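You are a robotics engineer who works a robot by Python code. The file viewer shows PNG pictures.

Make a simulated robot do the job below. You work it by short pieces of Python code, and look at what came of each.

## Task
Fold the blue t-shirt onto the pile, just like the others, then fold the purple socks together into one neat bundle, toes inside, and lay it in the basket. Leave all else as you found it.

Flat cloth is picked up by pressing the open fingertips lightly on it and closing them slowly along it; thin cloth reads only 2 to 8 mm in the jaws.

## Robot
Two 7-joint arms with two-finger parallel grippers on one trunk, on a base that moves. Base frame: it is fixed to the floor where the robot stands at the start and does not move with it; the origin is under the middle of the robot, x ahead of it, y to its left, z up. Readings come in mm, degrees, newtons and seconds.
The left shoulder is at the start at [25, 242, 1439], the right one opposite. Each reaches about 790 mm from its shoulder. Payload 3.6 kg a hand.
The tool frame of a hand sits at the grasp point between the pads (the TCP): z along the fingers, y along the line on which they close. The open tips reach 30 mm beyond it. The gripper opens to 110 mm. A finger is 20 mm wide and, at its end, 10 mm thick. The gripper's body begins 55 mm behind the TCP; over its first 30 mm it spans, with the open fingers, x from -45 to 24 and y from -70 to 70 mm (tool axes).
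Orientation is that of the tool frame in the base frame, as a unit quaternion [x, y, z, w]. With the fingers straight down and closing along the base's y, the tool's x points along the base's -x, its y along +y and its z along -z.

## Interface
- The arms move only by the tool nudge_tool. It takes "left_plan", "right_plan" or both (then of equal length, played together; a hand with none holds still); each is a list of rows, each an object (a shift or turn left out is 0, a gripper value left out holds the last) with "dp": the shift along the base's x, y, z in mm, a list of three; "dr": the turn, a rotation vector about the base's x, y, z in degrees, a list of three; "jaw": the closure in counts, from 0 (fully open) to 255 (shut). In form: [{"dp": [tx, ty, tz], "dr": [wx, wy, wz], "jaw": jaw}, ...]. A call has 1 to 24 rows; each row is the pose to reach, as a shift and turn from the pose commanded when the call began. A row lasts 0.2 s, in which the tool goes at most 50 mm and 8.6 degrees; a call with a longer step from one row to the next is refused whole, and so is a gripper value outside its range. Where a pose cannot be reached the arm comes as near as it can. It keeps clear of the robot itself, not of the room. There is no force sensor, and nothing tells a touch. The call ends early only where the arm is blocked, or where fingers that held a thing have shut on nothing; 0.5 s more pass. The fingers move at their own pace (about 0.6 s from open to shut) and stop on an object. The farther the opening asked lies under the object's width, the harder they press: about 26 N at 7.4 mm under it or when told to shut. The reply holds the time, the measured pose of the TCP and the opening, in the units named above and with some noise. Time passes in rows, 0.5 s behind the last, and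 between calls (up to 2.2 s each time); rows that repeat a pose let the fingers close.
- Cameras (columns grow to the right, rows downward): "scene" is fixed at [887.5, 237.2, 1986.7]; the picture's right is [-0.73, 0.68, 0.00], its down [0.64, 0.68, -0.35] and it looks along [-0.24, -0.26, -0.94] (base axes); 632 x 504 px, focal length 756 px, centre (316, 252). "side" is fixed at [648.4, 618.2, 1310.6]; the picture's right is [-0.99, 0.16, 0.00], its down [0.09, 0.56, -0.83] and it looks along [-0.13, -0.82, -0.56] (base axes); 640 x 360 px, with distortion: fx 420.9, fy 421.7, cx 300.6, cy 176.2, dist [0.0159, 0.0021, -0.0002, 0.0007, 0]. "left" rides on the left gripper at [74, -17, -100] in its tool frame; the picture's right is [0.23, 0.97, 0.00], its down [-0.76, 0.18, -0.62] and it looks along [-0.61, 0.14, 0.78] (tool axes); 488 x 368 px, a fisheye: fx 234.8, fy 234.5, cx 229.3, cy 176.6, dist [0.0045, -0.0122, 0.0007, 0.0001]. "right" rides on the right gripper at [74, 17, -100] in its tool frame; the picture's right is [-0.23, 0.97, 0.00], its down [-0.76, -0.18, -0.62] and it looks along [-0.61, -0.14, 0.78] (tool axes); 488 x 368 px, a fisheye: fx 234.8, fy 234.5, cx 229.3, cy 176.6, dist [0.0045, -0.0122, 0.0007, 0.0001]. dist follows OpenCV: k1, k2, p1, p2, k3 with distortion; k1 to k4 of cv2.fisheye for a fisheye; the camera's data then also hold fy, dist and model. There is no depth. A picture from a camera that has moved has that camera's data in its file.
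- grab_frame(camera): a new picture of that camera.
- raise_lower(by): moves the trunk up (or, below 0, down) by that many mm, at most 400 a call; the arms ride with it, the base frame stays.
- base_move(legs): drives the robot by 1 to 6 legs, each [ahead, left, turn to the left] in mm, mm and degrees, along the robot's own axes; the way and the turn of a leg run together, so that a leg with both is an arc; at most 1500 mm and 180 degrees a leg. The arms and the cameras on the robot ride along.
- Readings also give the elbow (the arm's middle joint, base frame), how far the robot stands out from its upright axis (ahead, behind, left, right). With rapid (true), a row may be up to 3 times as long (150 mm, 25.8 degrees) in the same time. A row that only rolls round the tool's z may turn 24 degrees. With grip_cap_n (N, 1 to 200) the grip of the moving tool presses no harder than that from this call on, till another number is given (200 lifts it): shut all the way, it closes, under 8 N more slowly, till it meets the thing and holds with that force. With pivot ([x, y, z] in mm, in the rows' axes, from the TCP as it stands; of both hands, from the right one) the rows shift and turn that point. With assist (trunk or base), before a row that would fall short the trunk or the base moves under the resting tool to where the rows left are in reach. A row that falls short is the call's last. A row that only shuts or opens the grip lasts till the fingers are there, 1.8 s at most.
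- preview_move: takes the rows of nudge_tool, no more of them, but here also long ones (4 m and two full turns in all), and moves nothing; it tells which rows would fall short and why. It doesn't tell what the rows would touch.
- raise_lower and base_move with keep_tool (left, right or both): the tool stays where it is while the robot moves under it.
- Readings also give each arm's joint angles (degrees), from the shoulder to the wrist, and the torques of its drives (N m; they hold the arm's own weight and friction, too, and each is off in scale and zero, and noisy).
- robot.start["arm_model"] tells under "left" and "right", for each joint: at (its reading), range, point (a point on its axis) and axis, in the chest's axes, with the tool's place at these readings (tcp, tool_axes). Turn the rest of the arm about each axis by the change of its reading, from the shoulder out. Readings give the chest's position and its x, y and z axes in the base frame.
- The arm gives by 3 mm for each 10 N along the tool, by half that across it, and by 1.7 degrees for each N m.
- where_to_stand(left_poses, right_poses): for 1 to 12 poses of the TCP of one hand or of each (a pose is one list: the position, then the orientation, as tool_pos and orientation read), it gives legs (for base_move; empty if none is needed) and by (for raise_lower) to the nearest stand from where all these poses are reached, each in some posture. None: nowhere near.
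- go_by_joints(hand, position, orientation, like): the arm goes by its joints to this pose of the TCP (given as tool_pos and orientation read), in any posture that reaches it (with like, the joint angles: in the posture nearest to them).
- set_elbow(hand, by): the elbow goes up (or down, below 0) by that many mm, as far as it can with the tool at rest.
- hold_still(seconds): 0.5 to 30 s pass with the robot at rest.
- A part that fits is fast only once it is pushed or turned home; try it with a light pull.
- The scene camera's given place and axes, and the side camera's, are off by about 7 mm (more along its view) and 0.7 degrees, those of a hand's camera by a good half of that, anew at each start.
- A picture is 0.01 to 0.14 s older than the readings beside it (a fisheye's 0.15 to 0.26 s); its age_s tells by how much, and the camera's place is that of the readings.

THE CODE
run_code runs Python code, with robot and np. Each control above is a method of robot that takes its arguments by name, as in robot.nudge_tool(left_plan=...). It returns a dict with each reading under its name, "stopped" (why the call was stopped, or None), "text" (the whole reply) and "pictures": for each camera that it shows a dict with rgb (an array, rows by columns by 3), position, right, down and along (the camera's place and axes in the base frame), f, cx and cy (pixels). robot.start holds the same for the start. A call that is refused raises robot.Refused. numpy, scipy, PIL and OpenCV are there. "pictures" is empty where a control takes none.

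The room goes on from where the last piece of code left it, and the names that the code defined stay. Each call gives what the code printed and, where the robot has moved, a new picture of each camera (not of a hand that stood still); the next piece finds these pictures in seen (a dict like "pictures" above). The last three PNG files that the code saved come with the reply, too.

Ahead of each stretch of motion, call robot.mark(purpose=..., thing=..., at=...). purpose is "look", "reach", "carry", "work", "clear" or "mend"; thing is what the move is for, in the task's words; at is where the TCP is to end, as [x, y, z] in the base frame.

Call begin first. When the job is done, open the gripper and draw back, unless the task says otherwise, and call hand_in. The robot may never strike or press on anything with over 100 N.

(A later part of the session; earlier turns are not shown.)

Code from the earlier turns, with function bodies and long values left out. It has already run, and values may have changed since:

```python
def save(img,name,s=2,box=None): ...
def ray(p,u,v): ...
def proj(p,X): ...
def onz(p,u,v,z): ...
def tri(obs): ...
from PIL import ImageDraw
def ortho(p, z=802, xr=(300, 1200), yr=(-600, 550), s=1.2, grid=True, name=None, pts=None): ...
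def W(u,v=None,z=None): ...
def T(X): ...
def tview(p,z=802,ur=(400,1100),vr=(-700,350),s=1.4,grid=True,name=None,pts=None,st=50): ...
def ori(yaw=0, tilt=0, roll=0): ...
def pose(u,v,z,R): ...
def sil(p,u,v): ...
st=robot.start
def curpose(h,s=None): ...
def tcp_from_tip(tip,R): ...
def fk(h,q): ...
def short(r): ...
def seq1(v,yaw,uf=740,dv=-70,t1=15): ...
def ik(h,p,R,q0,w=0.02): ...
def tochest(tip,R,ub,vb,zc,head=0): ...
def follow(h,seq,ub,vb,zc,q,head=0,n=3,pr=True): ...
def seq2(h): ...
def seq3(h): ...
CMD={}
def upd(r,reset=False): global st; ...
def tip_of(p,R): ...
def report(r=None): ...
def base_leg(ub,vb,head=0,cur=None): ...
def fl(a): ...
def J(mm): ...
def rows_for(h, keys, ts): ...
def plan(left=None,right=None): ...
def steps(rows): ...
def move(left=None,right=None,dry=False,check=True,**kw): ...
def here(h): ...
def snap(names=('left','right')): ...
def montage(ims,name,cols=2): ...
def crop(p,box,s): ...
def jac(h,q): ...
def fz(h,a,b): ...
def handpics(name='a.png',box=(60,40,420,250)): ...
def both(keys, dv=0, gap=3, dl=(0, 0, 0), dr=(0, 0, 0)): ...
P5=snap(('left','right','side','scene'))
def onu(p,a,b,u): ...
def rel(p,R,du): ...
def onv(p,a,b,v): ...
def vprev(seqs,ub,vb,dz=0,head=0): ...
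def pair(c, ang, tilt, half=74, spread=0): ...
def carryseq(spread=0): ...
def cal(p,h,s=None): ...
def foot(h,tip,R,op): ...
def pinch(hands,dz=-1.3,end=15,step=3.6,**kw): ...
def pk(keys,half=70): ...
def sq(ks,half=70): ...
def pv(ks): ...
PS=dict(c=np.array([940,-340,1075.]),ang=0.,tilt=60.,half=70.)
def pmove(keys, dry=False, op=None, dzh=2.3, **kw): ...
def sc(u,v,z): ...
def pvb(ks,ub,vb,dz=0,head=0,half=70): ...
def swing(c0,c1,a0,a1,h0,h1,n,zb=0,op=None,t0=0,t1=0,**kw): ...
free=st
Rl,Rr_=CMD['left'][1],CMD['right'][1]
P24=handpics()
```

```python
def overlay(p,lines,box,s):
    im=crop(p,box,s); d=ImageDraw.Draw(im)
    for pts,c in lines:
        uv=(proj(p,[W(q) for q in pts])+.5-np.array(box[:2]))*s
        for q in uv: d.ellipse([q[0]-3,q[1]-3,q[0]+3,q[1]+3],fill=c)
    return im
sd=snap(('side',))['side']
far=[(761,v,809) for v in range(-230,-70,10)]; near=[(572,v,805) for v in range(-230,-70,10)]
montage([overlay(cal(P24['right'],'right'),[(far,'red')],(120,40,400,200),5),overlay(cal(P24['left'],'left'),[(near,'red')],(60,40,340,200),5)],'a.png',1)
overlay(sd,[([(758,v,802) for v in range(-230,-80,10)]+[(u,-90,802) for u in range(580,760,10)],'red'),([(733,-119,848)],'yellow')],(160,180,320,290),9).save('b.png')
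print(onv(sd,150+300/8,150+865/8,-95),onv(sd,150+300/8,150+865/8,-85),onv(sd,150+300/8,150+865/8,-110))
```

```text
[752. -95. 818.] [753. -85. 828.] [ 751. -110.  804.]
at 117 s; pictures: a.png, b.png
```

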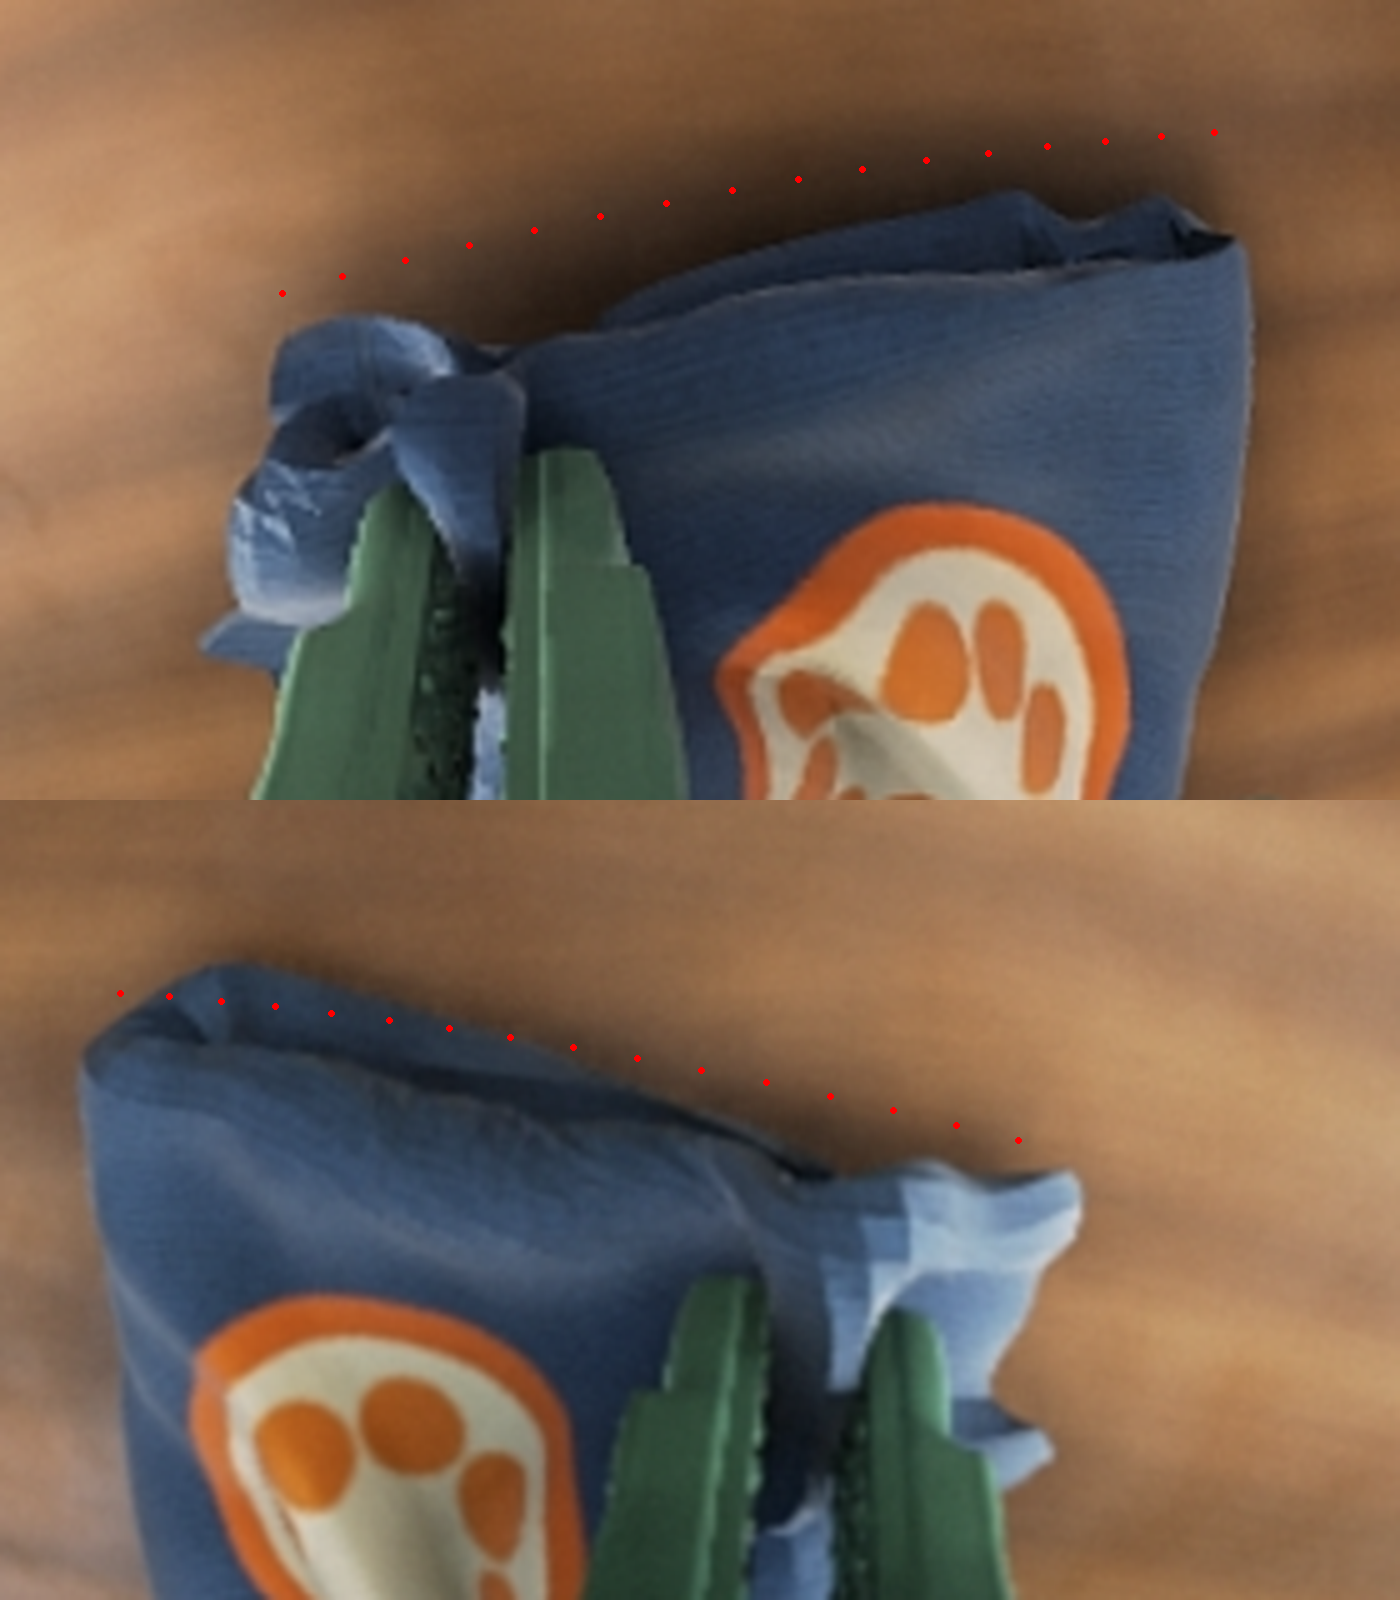

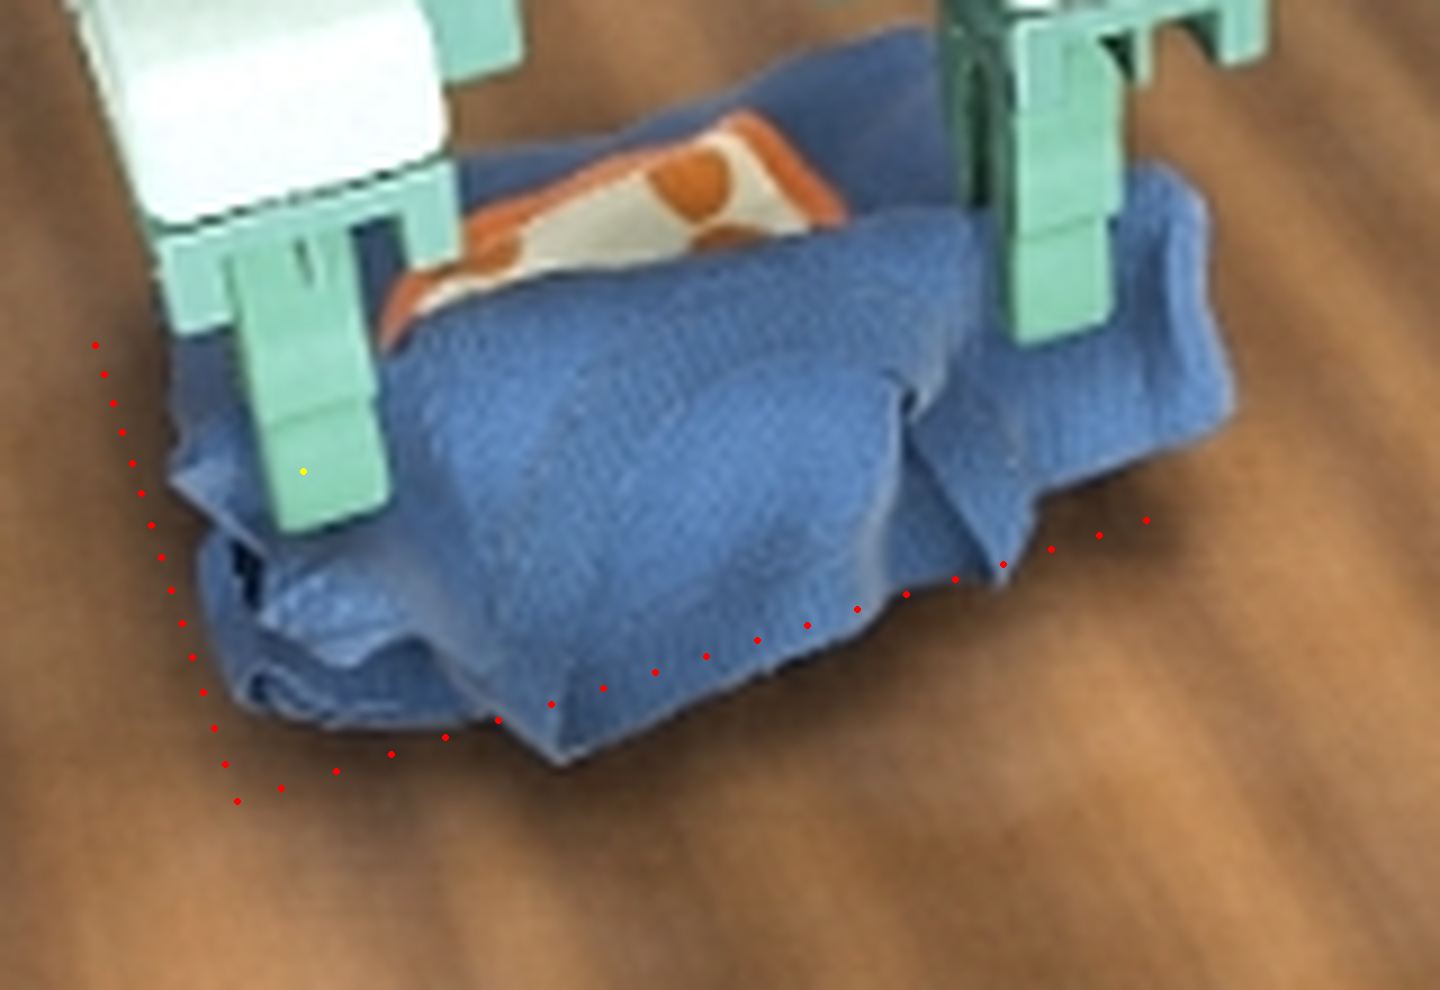

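```python
PS.update(c=np.array([664,-110,848.5]),ang=89.9,tilt=0.,half=71.)
robot.mark(purpose='carry',thing='blue t-shirt',at=fl(W(735,-190,1020)))
r=pmove([(7,(664,-145,925),88,3),(16,(675,-180,990),70,12)])
if r:
    P25=handpics(box=(40,0,440,250))
    save(snap(('side',))['side']['rgb'],'b.png',6,(120,80,360,290))
```

```text
t 120.5 stopped None
left tip [ 607.4 -155.4  988. ] err [-0.9  0.2  0.3] open 10.9 q [  91   14  -94  116  125 -123  125] tq [11.27, -0.64, 6.19, 1.24, -0.01, -0.32, -0.15] elb [ 625.   88. 1221.]
right tip [ 741.1 -204.7  992.1] err [-0.5 -0.5 -0.1] open 7.3 q [  75   17  -70   93  107 -112  -53] tq [13.41, -0.75, 7.0, 1.02, 0.07, 0.04, 0.17] elb [ 606. -504. 1149.]
base [ 257. -195.    0.] 0.2 chest [ 296. -199. 1248.] [560.0, 300.0, 350.0, 370.0]
at 121 s; pictures: scene, right, left, side, a.png, b.png
```

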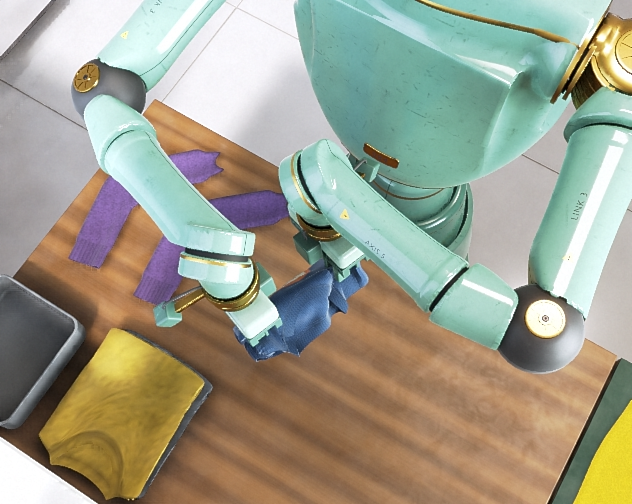

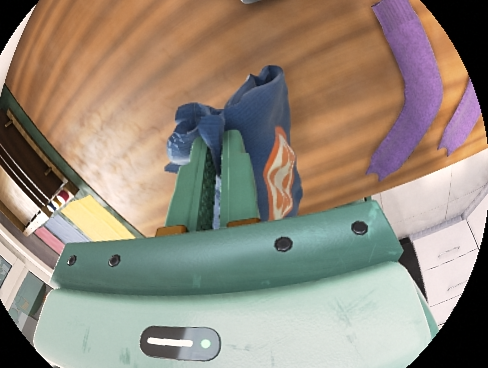

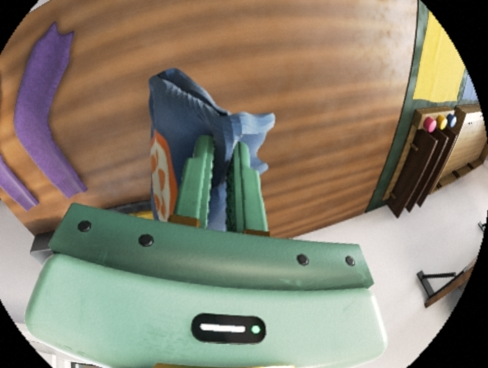

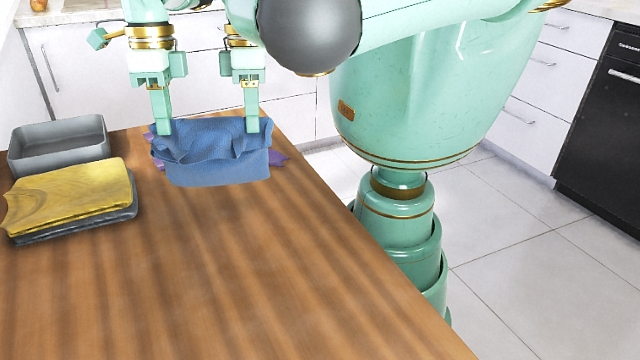

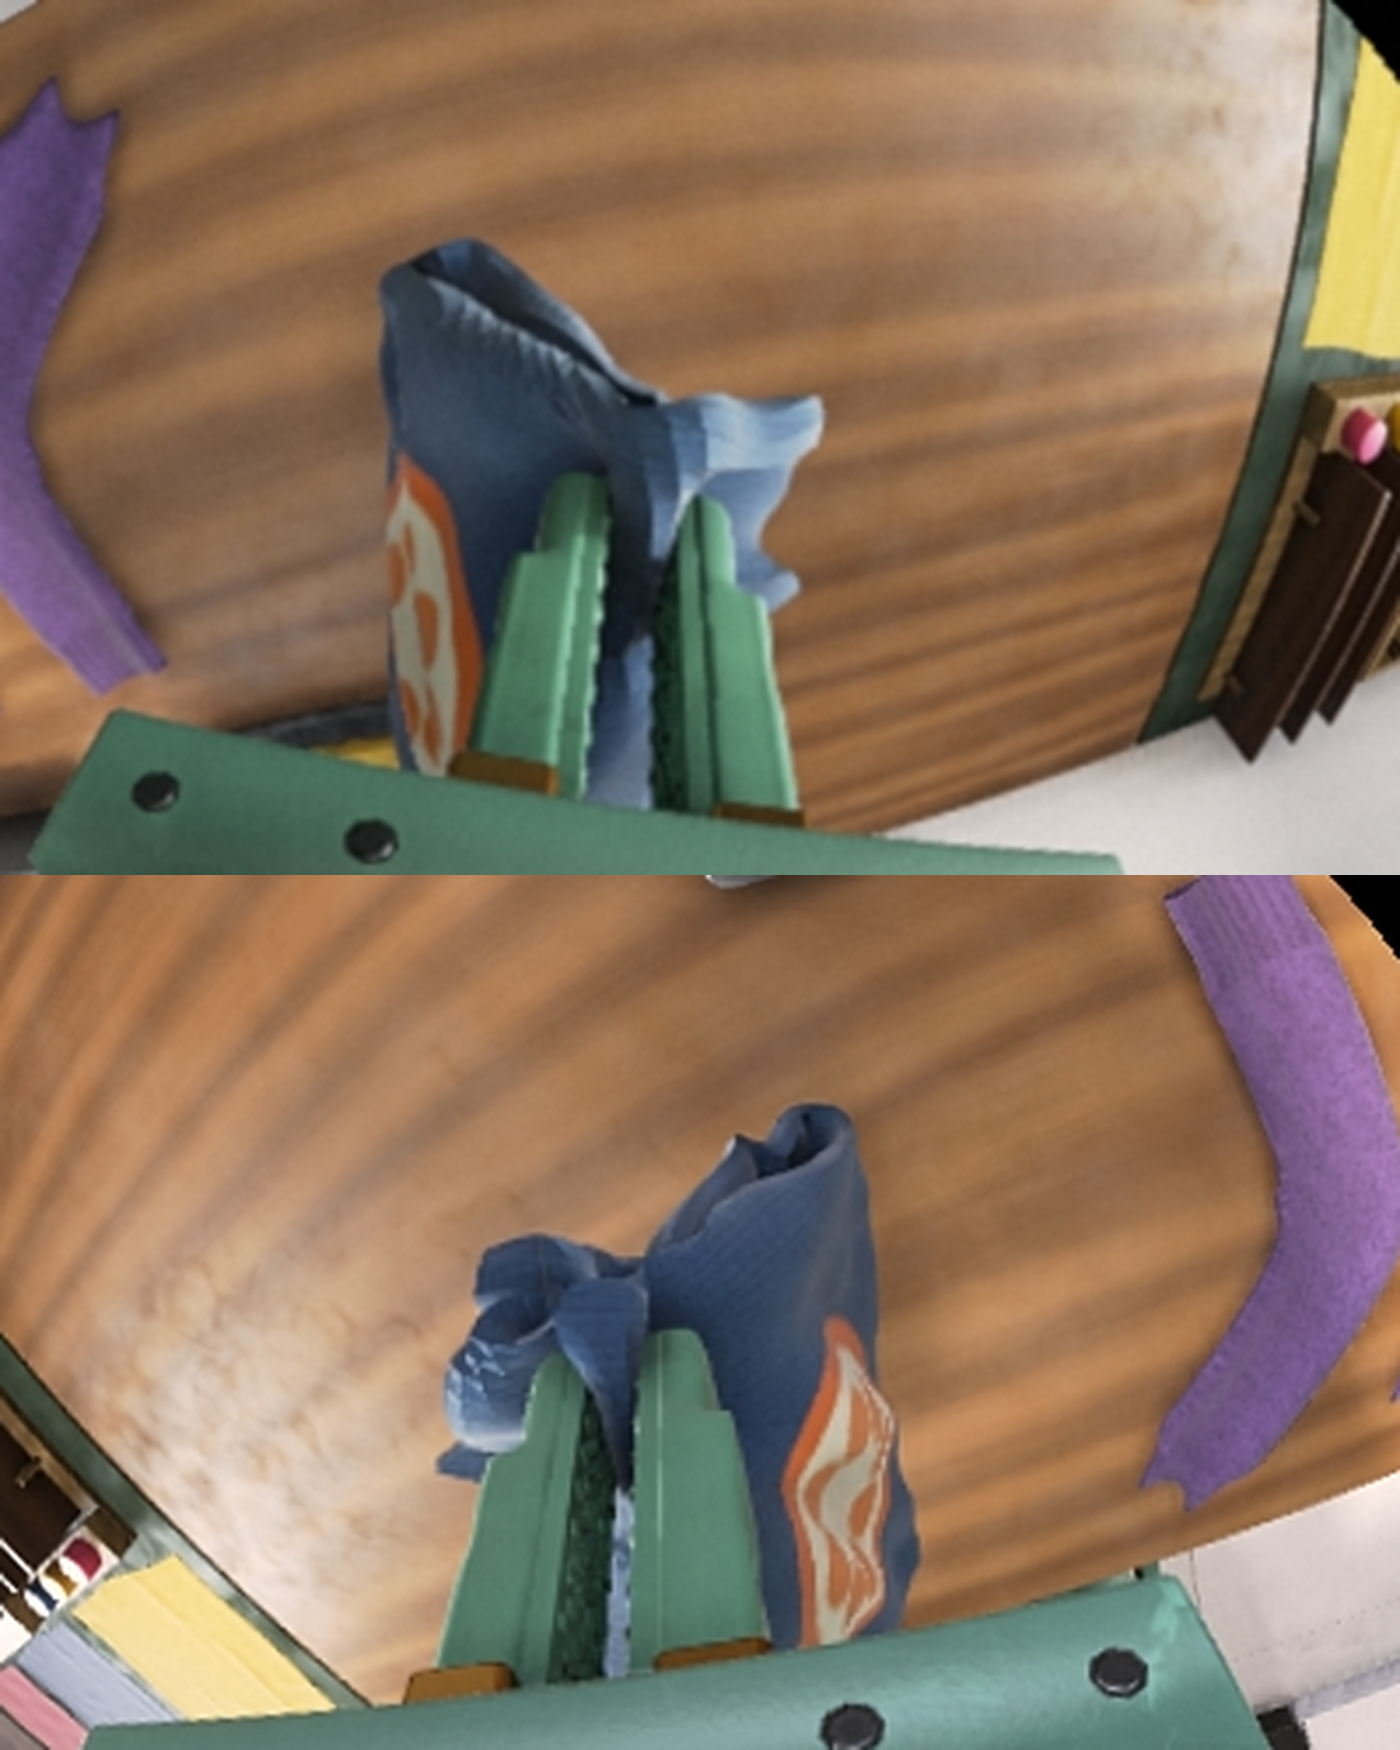

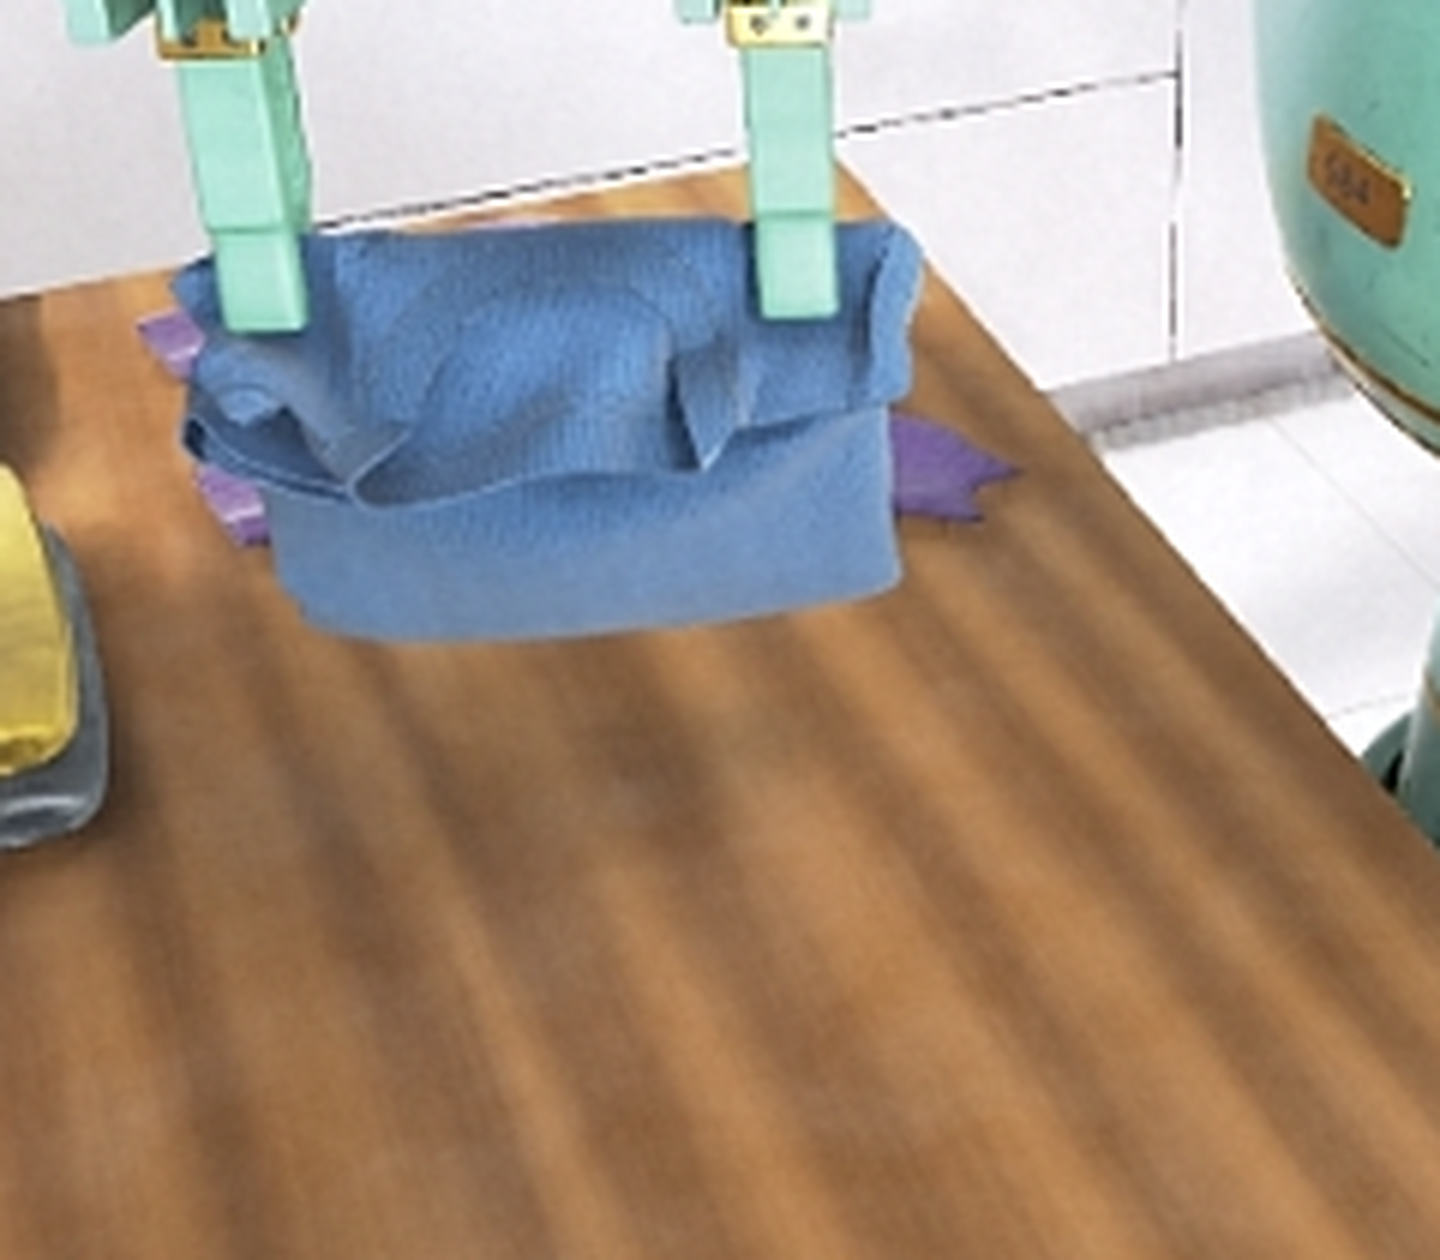

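```python
robot.mark(purpose='carry',thing='blue t-shirt',at=fl(W(800,-340,1010)))
def resync():
    l,r_=here('left'),here('right'); PS['c']=(l+r_)/2
    e=l-r_; PS['ang']=float(np.degrees(np.arctan2(-e[0],e[1])))
leg=base_leg(272,-335); print(leg)
r=robot.base_move(legs=[leg]); upd(r,True); report(); resync(); print(PS)
if not r['stopped']:
    r=pmove([(17,(815,-340,980),0,30)])
    if r:
        P26=handpics(box=(0,0,488,250))
        save(snap(('side',))['side']['rgb'],'b.png',6,(0,40,240,260))
```

```text
[14.4, -139.8, -0.2]
t 122.9 stopped None
left tip [ 621.9 -299.4  987.2] err [0. 0. 0.] open 10.9 q [  91   14  -94  116  125 -123  125] tq [12.28, -0.35, 5.79, 1.27, 0.2, -0.42, -0.11] elb [ 640.  -55. 1220.]
right tip [ 755.2 -349.   992. ] err [0. 0. 0.] open 7.3 q [  75   17  -70   93  107 -112  -53] tq [13.05, -0.09, 7.71, 1.85, 0.11, 0.26, 0.12] elb [ 618. -647. 1149.]
base [ 270. -340.    0.] -0.5 chest [ 310. -341. 1248.] [560.0, 290.0, 340.0, 370.0]
{'c': array([ 688.54180289, -324.17685784,  989.61236491]), 'ang': 69.61193772485986, 'tilt': np.float64(12.0), 'half': 71.0}
t 126.9 stopped None
left tip [ 815.1 -267.   977.6] err [ 0.2  2.  -0.1] open 10.4 q [  68   23  -71  104   76 -114   18] tq [13.78, -0.49, 6.04, 3.24, -0.44, -0.55, -0.11] elb [ 600.   -2. 1119.]
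right tip [ 814.6 -409.2  982.8] err [-0.3  1.8  0.5] open 7.0 q [  71   23  -74  103   77 -112   18] tq [12.41, -0.26, 7.12, 1.38, -0.34, -0.09, 0.07] elb [ 603. -677. 1132.]
base [ 270. -340.    0.] -0.5 chest [ 310. -340. 1248.] [560.0, 290.0, 410.0, 400.0]
at 127 s; pictures: scene, right, left, side, a.png, b.png
```

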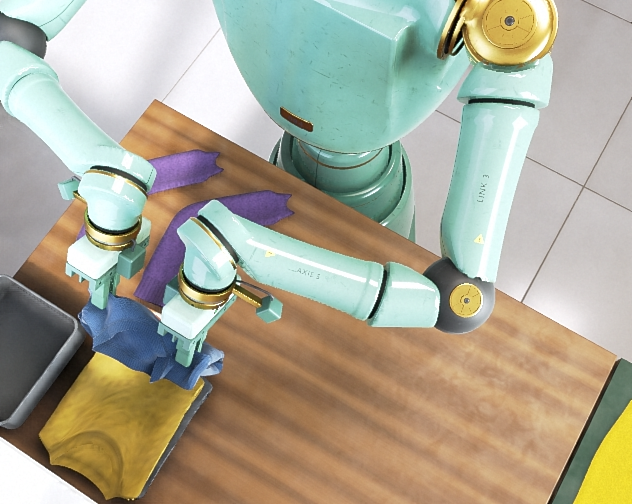

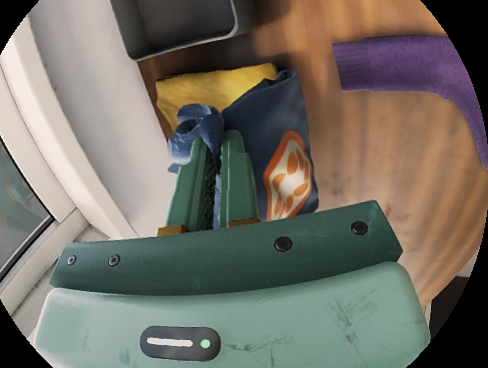

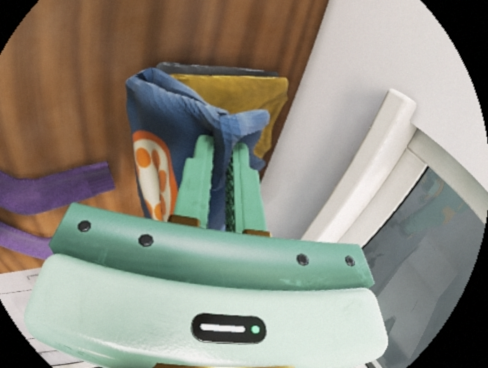

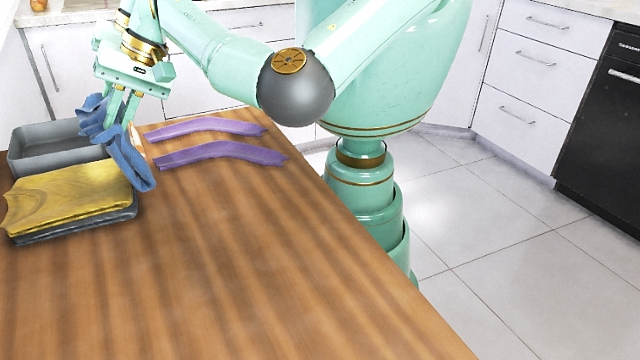

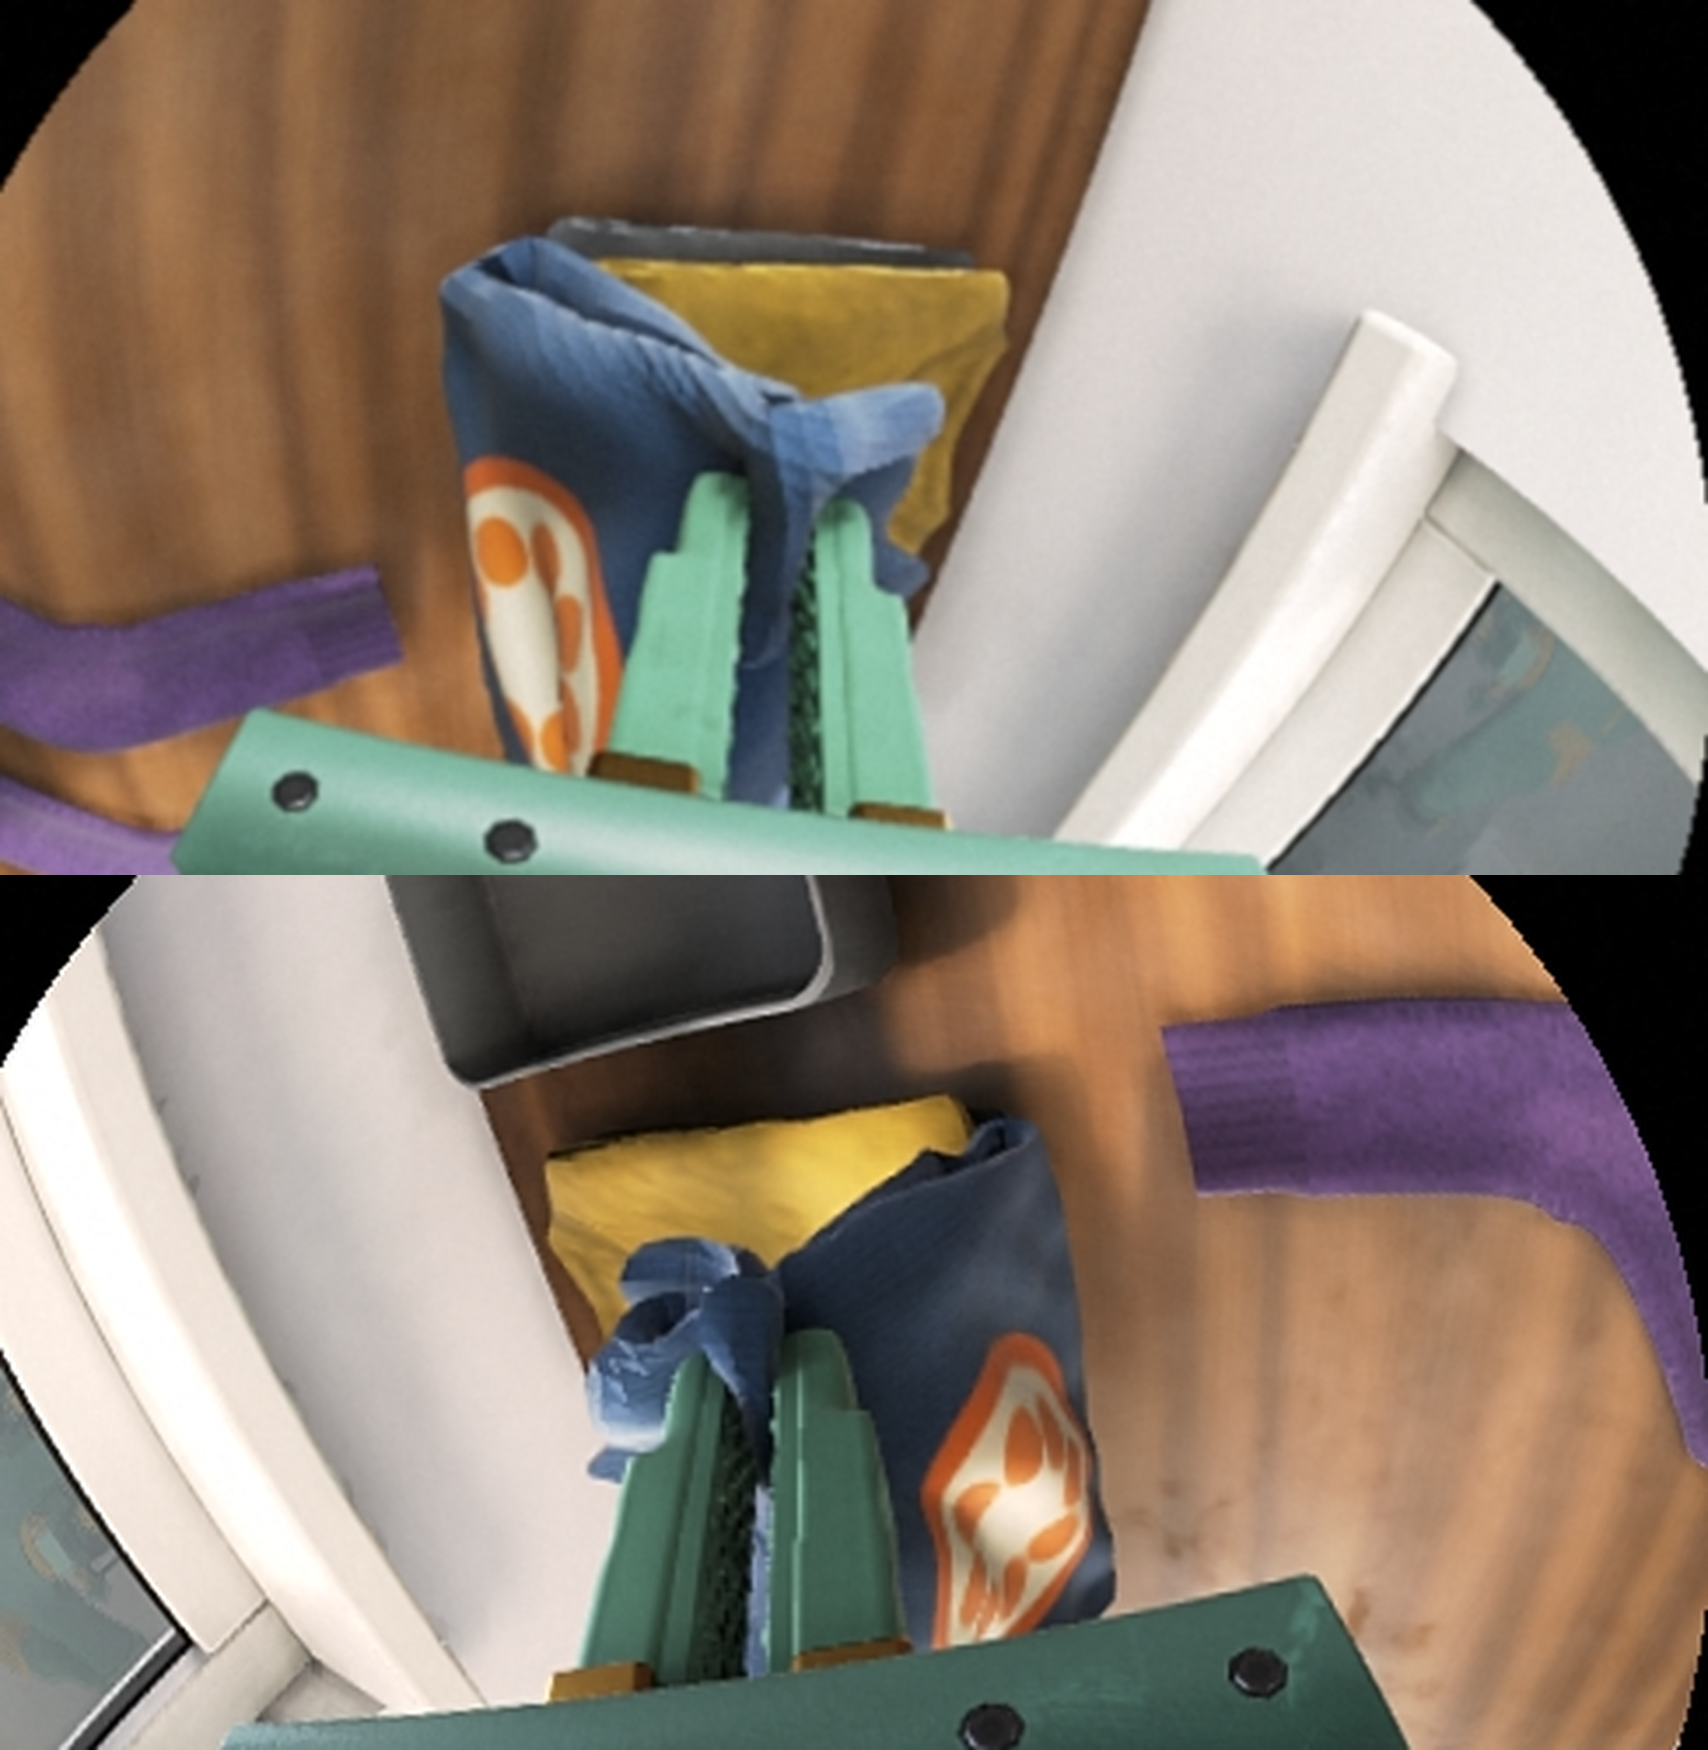

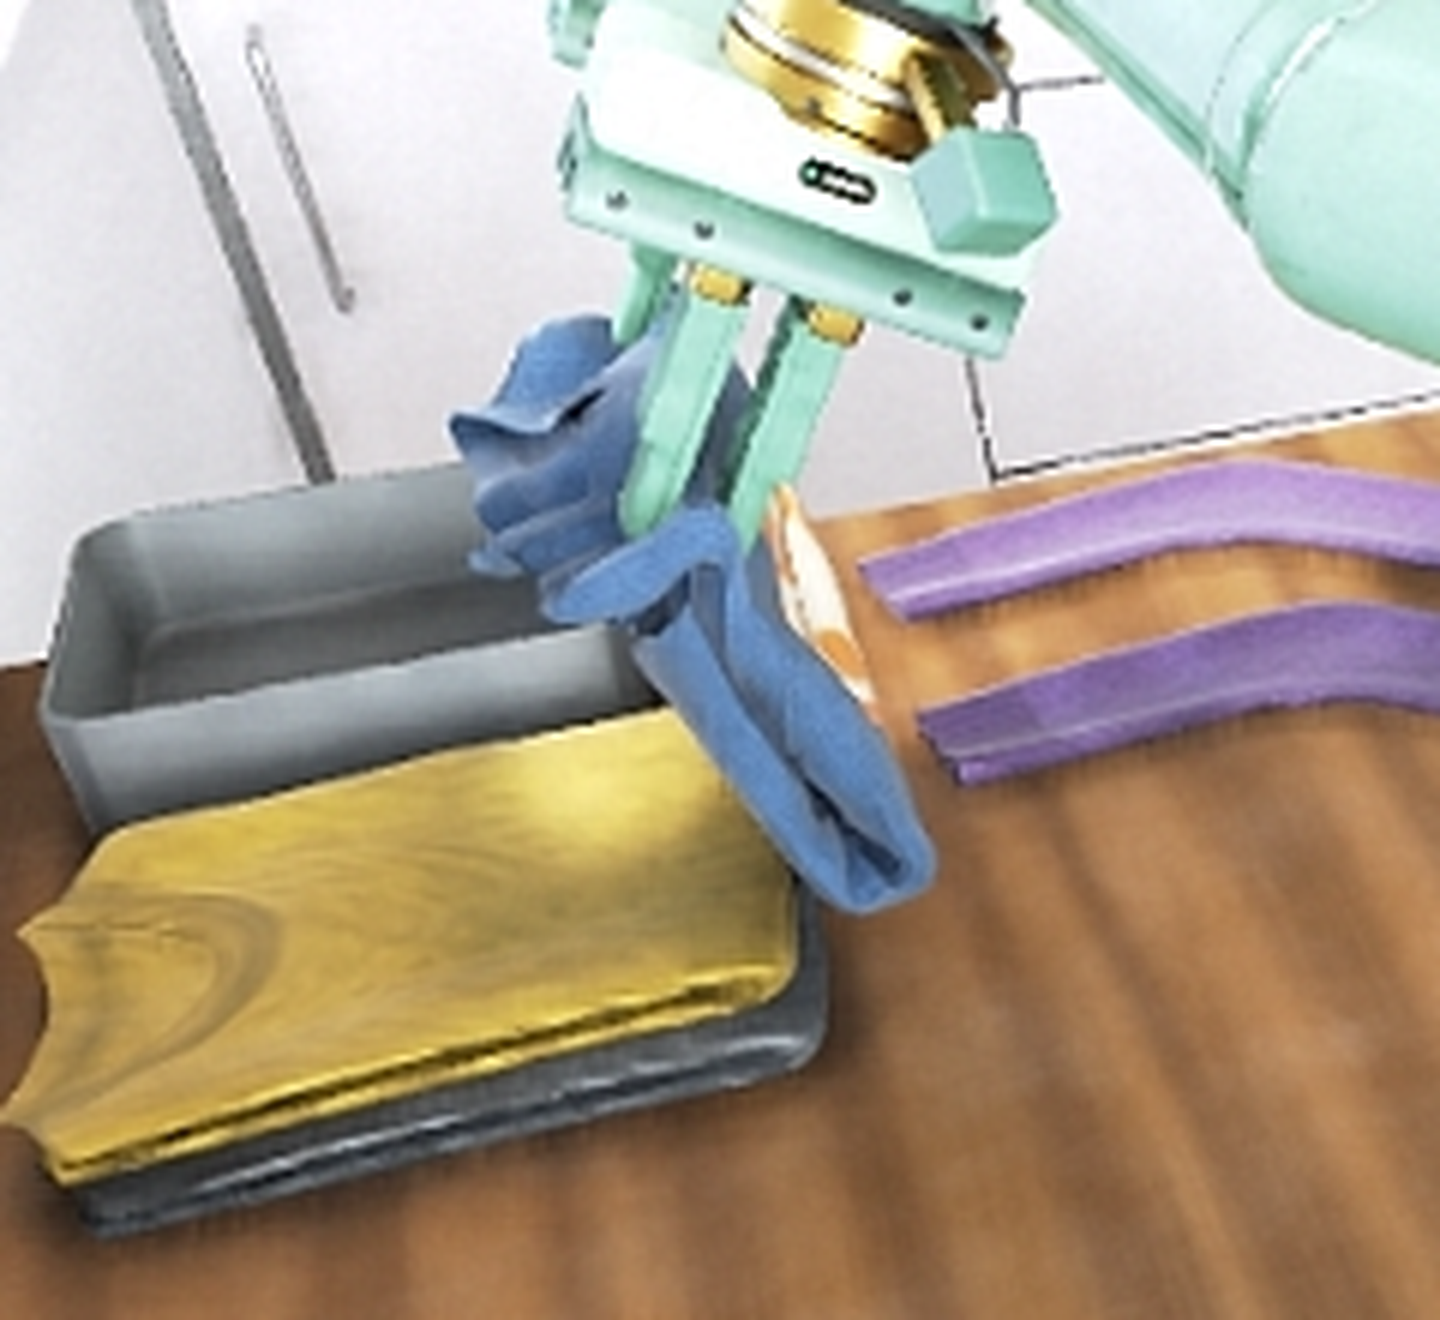

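```python
P26.update(snap(('side','scene')))
Lc,Rc=cal(P26['left'],'left'),cal(P26['right'],'right')
print('yellow left far',T(onz(Lc,1003/3.5,270/3.5,830)).round(),'left mid',T(onz(Lc,620/3.5,262/3.5,830)).round(),'grey near left',T(onz(Lc,565/3.5,218/3.5,812)).round())
print('yellow right near',T(onz(Rc,952/3.5,(1097-875)/3.5,833)).round(),'right far',T(onz(Rc,548/3.5,(1158-875)/3.5,833)).round())
print('basket',T(onz(Rc,470/3.5,(1087-875)/3.5,870)).round(),T(onz(Rc,825/3.5,(985-875)/3.5,870)).round())
X,e=tri([(Lc,490/3.5,258/3.5),(P26['side'],900/6,40+900/6)]); print('fold left',T(X).round(),e)
X,e=tri([(Lc,1370/3.5,312/3.5),(P5['right'],230/3,434/3)]); print('sill',T(X).round(),e)
print('sill edge',[onu(Lc,1370/3.5,312/3.5,u) for u in (1020,1030)],[onu(Lc,1392/3.5,326/3.5,u) for u in (1020,1030)])
print('fold right',T(onz(Rc,1020/3.5,(1120-875)/3.5,872)).round(),'fold left',T(onz(Lc,490/3.5,258/3.5,870)).round())
tview(P26['scene'],z=975,name='a.png',ur=(700,1050),vr=(-500,-200),s=4,pts=[here('left'),here('right')])
```

```text
yellow left far [1006. -250.  830.] left mid [ 834. -261.  830.] grey near left [ 818. -251.  812.]
yellow right near [ 832. -425.  833.] right far [1028. -419.  833.]
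basket [1016. -466.  870.] [ 848. -470.  870.]
fold left [ 782. -251.  860.] [1.7, 1.7]
sill [1055. -188.  980.] [11.3, 11.3]
sill edge [array([1020., -194.,  982.]), array([1030., -194.,  979.])] [array([1020., -194.,  992.]), array([1030., -194.,  988.])]
fold right [ 797. -427.  872.] fold left [ 782. -248.  870.]
at 127 s; pictures: a.png
```

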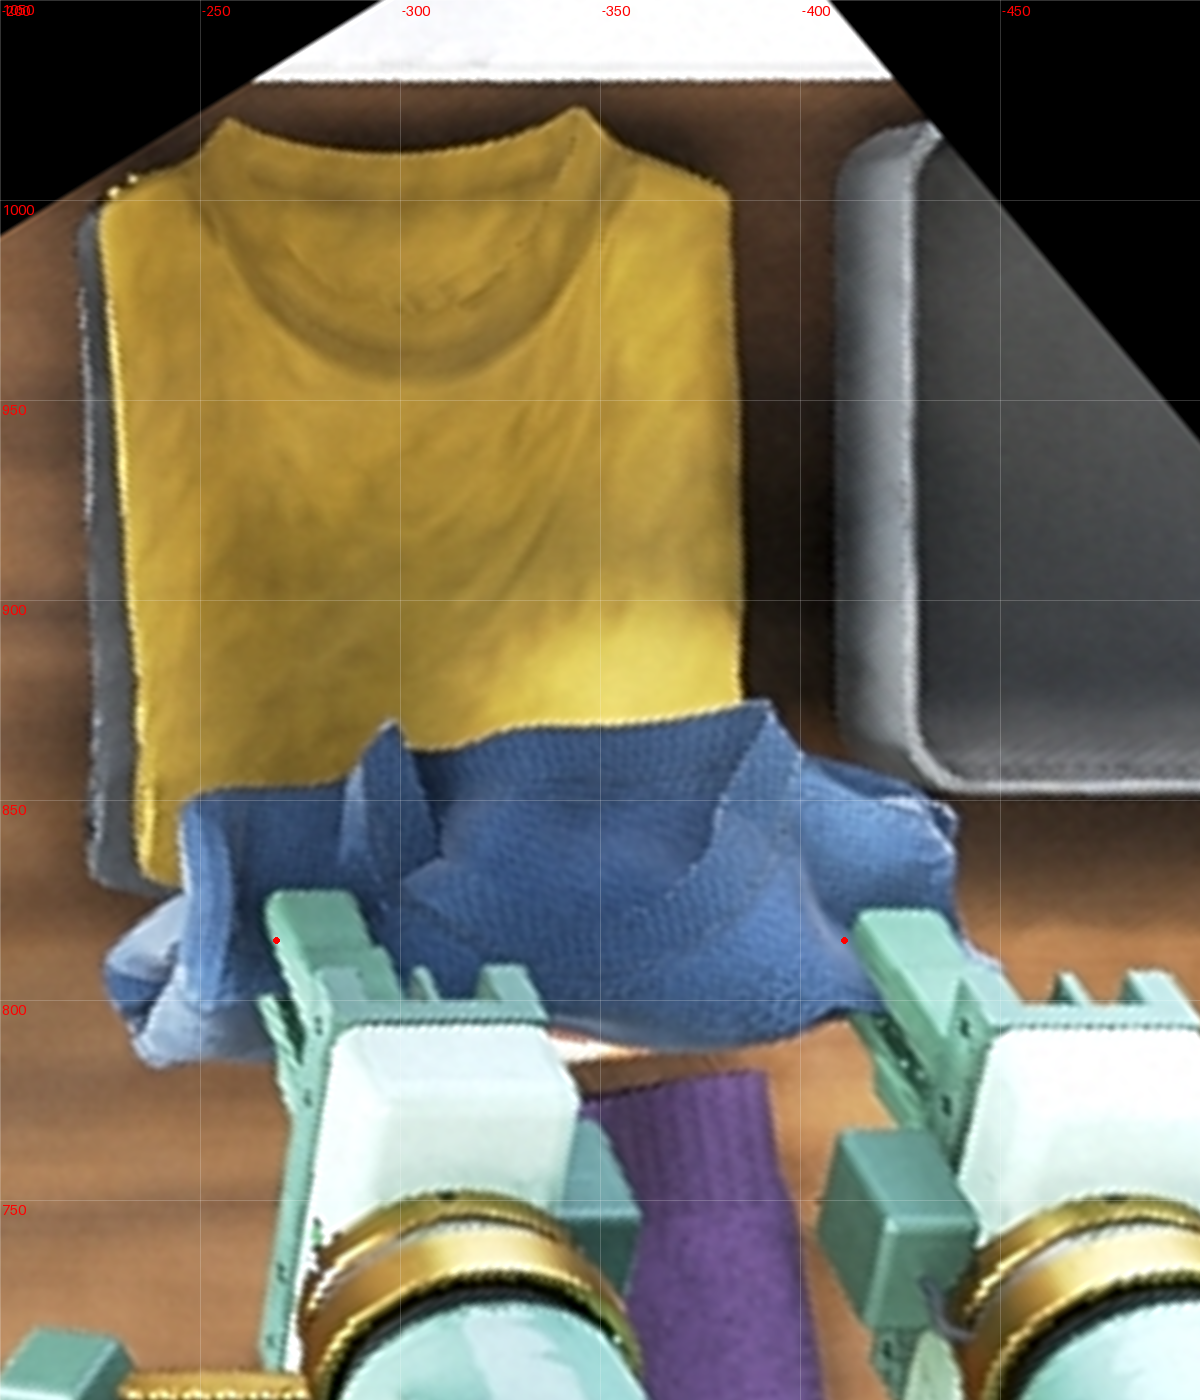

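```python
robot.mark(purpose='carry',thing='blue t-shirt',at=fl(W(915,-341,885)))
r=pmove([(5,(840,-341,955),0,30),(11,(888,-341,922),0,30),(16,(918,-341,884),0,30),(20,(927,-341,860),0,30)])
if r:
    P27=handpics(box=(0,0,488,250)); P27.update(snap(('side','scene')))
    save(P27['side']['rgb'],'b.png',8,(0,90,180,260))
    tview(P27['scene'],z=845,name='c.png',ur=(760,1070),vr=(-500,-200),s=4)
```

```text
t 131.3 stopped None
left tip [ 926.5 -268.7  858.7] err [-0.6  1.4  0.9] open 10.4 q [ 65  10 -73  59  56 -76 -14] tq [13.91, -0.66, 3.62, 3.25, -0.21, -0.27, -0.12] elb [ 604.  -76. 1095.]
right tip [ 925.9 -409.8  864.5] err [-1.2  2.3  2.1] open 7.0 q [ 67   9 -75  59  57 -76 -14] tq [12.47, 0.34, 4.55, 1.76, -0.07, 0.16, 0.24] elb [ 605. -602. 1102.]
base [ 270. -340.    0.] -0.5 chest [ 309. -339. 1248.] [670.0, 290.0, 340.0, 340.0]
at 132 s; pictures: scene, right, left, side, a.png, b.png, c.png
```

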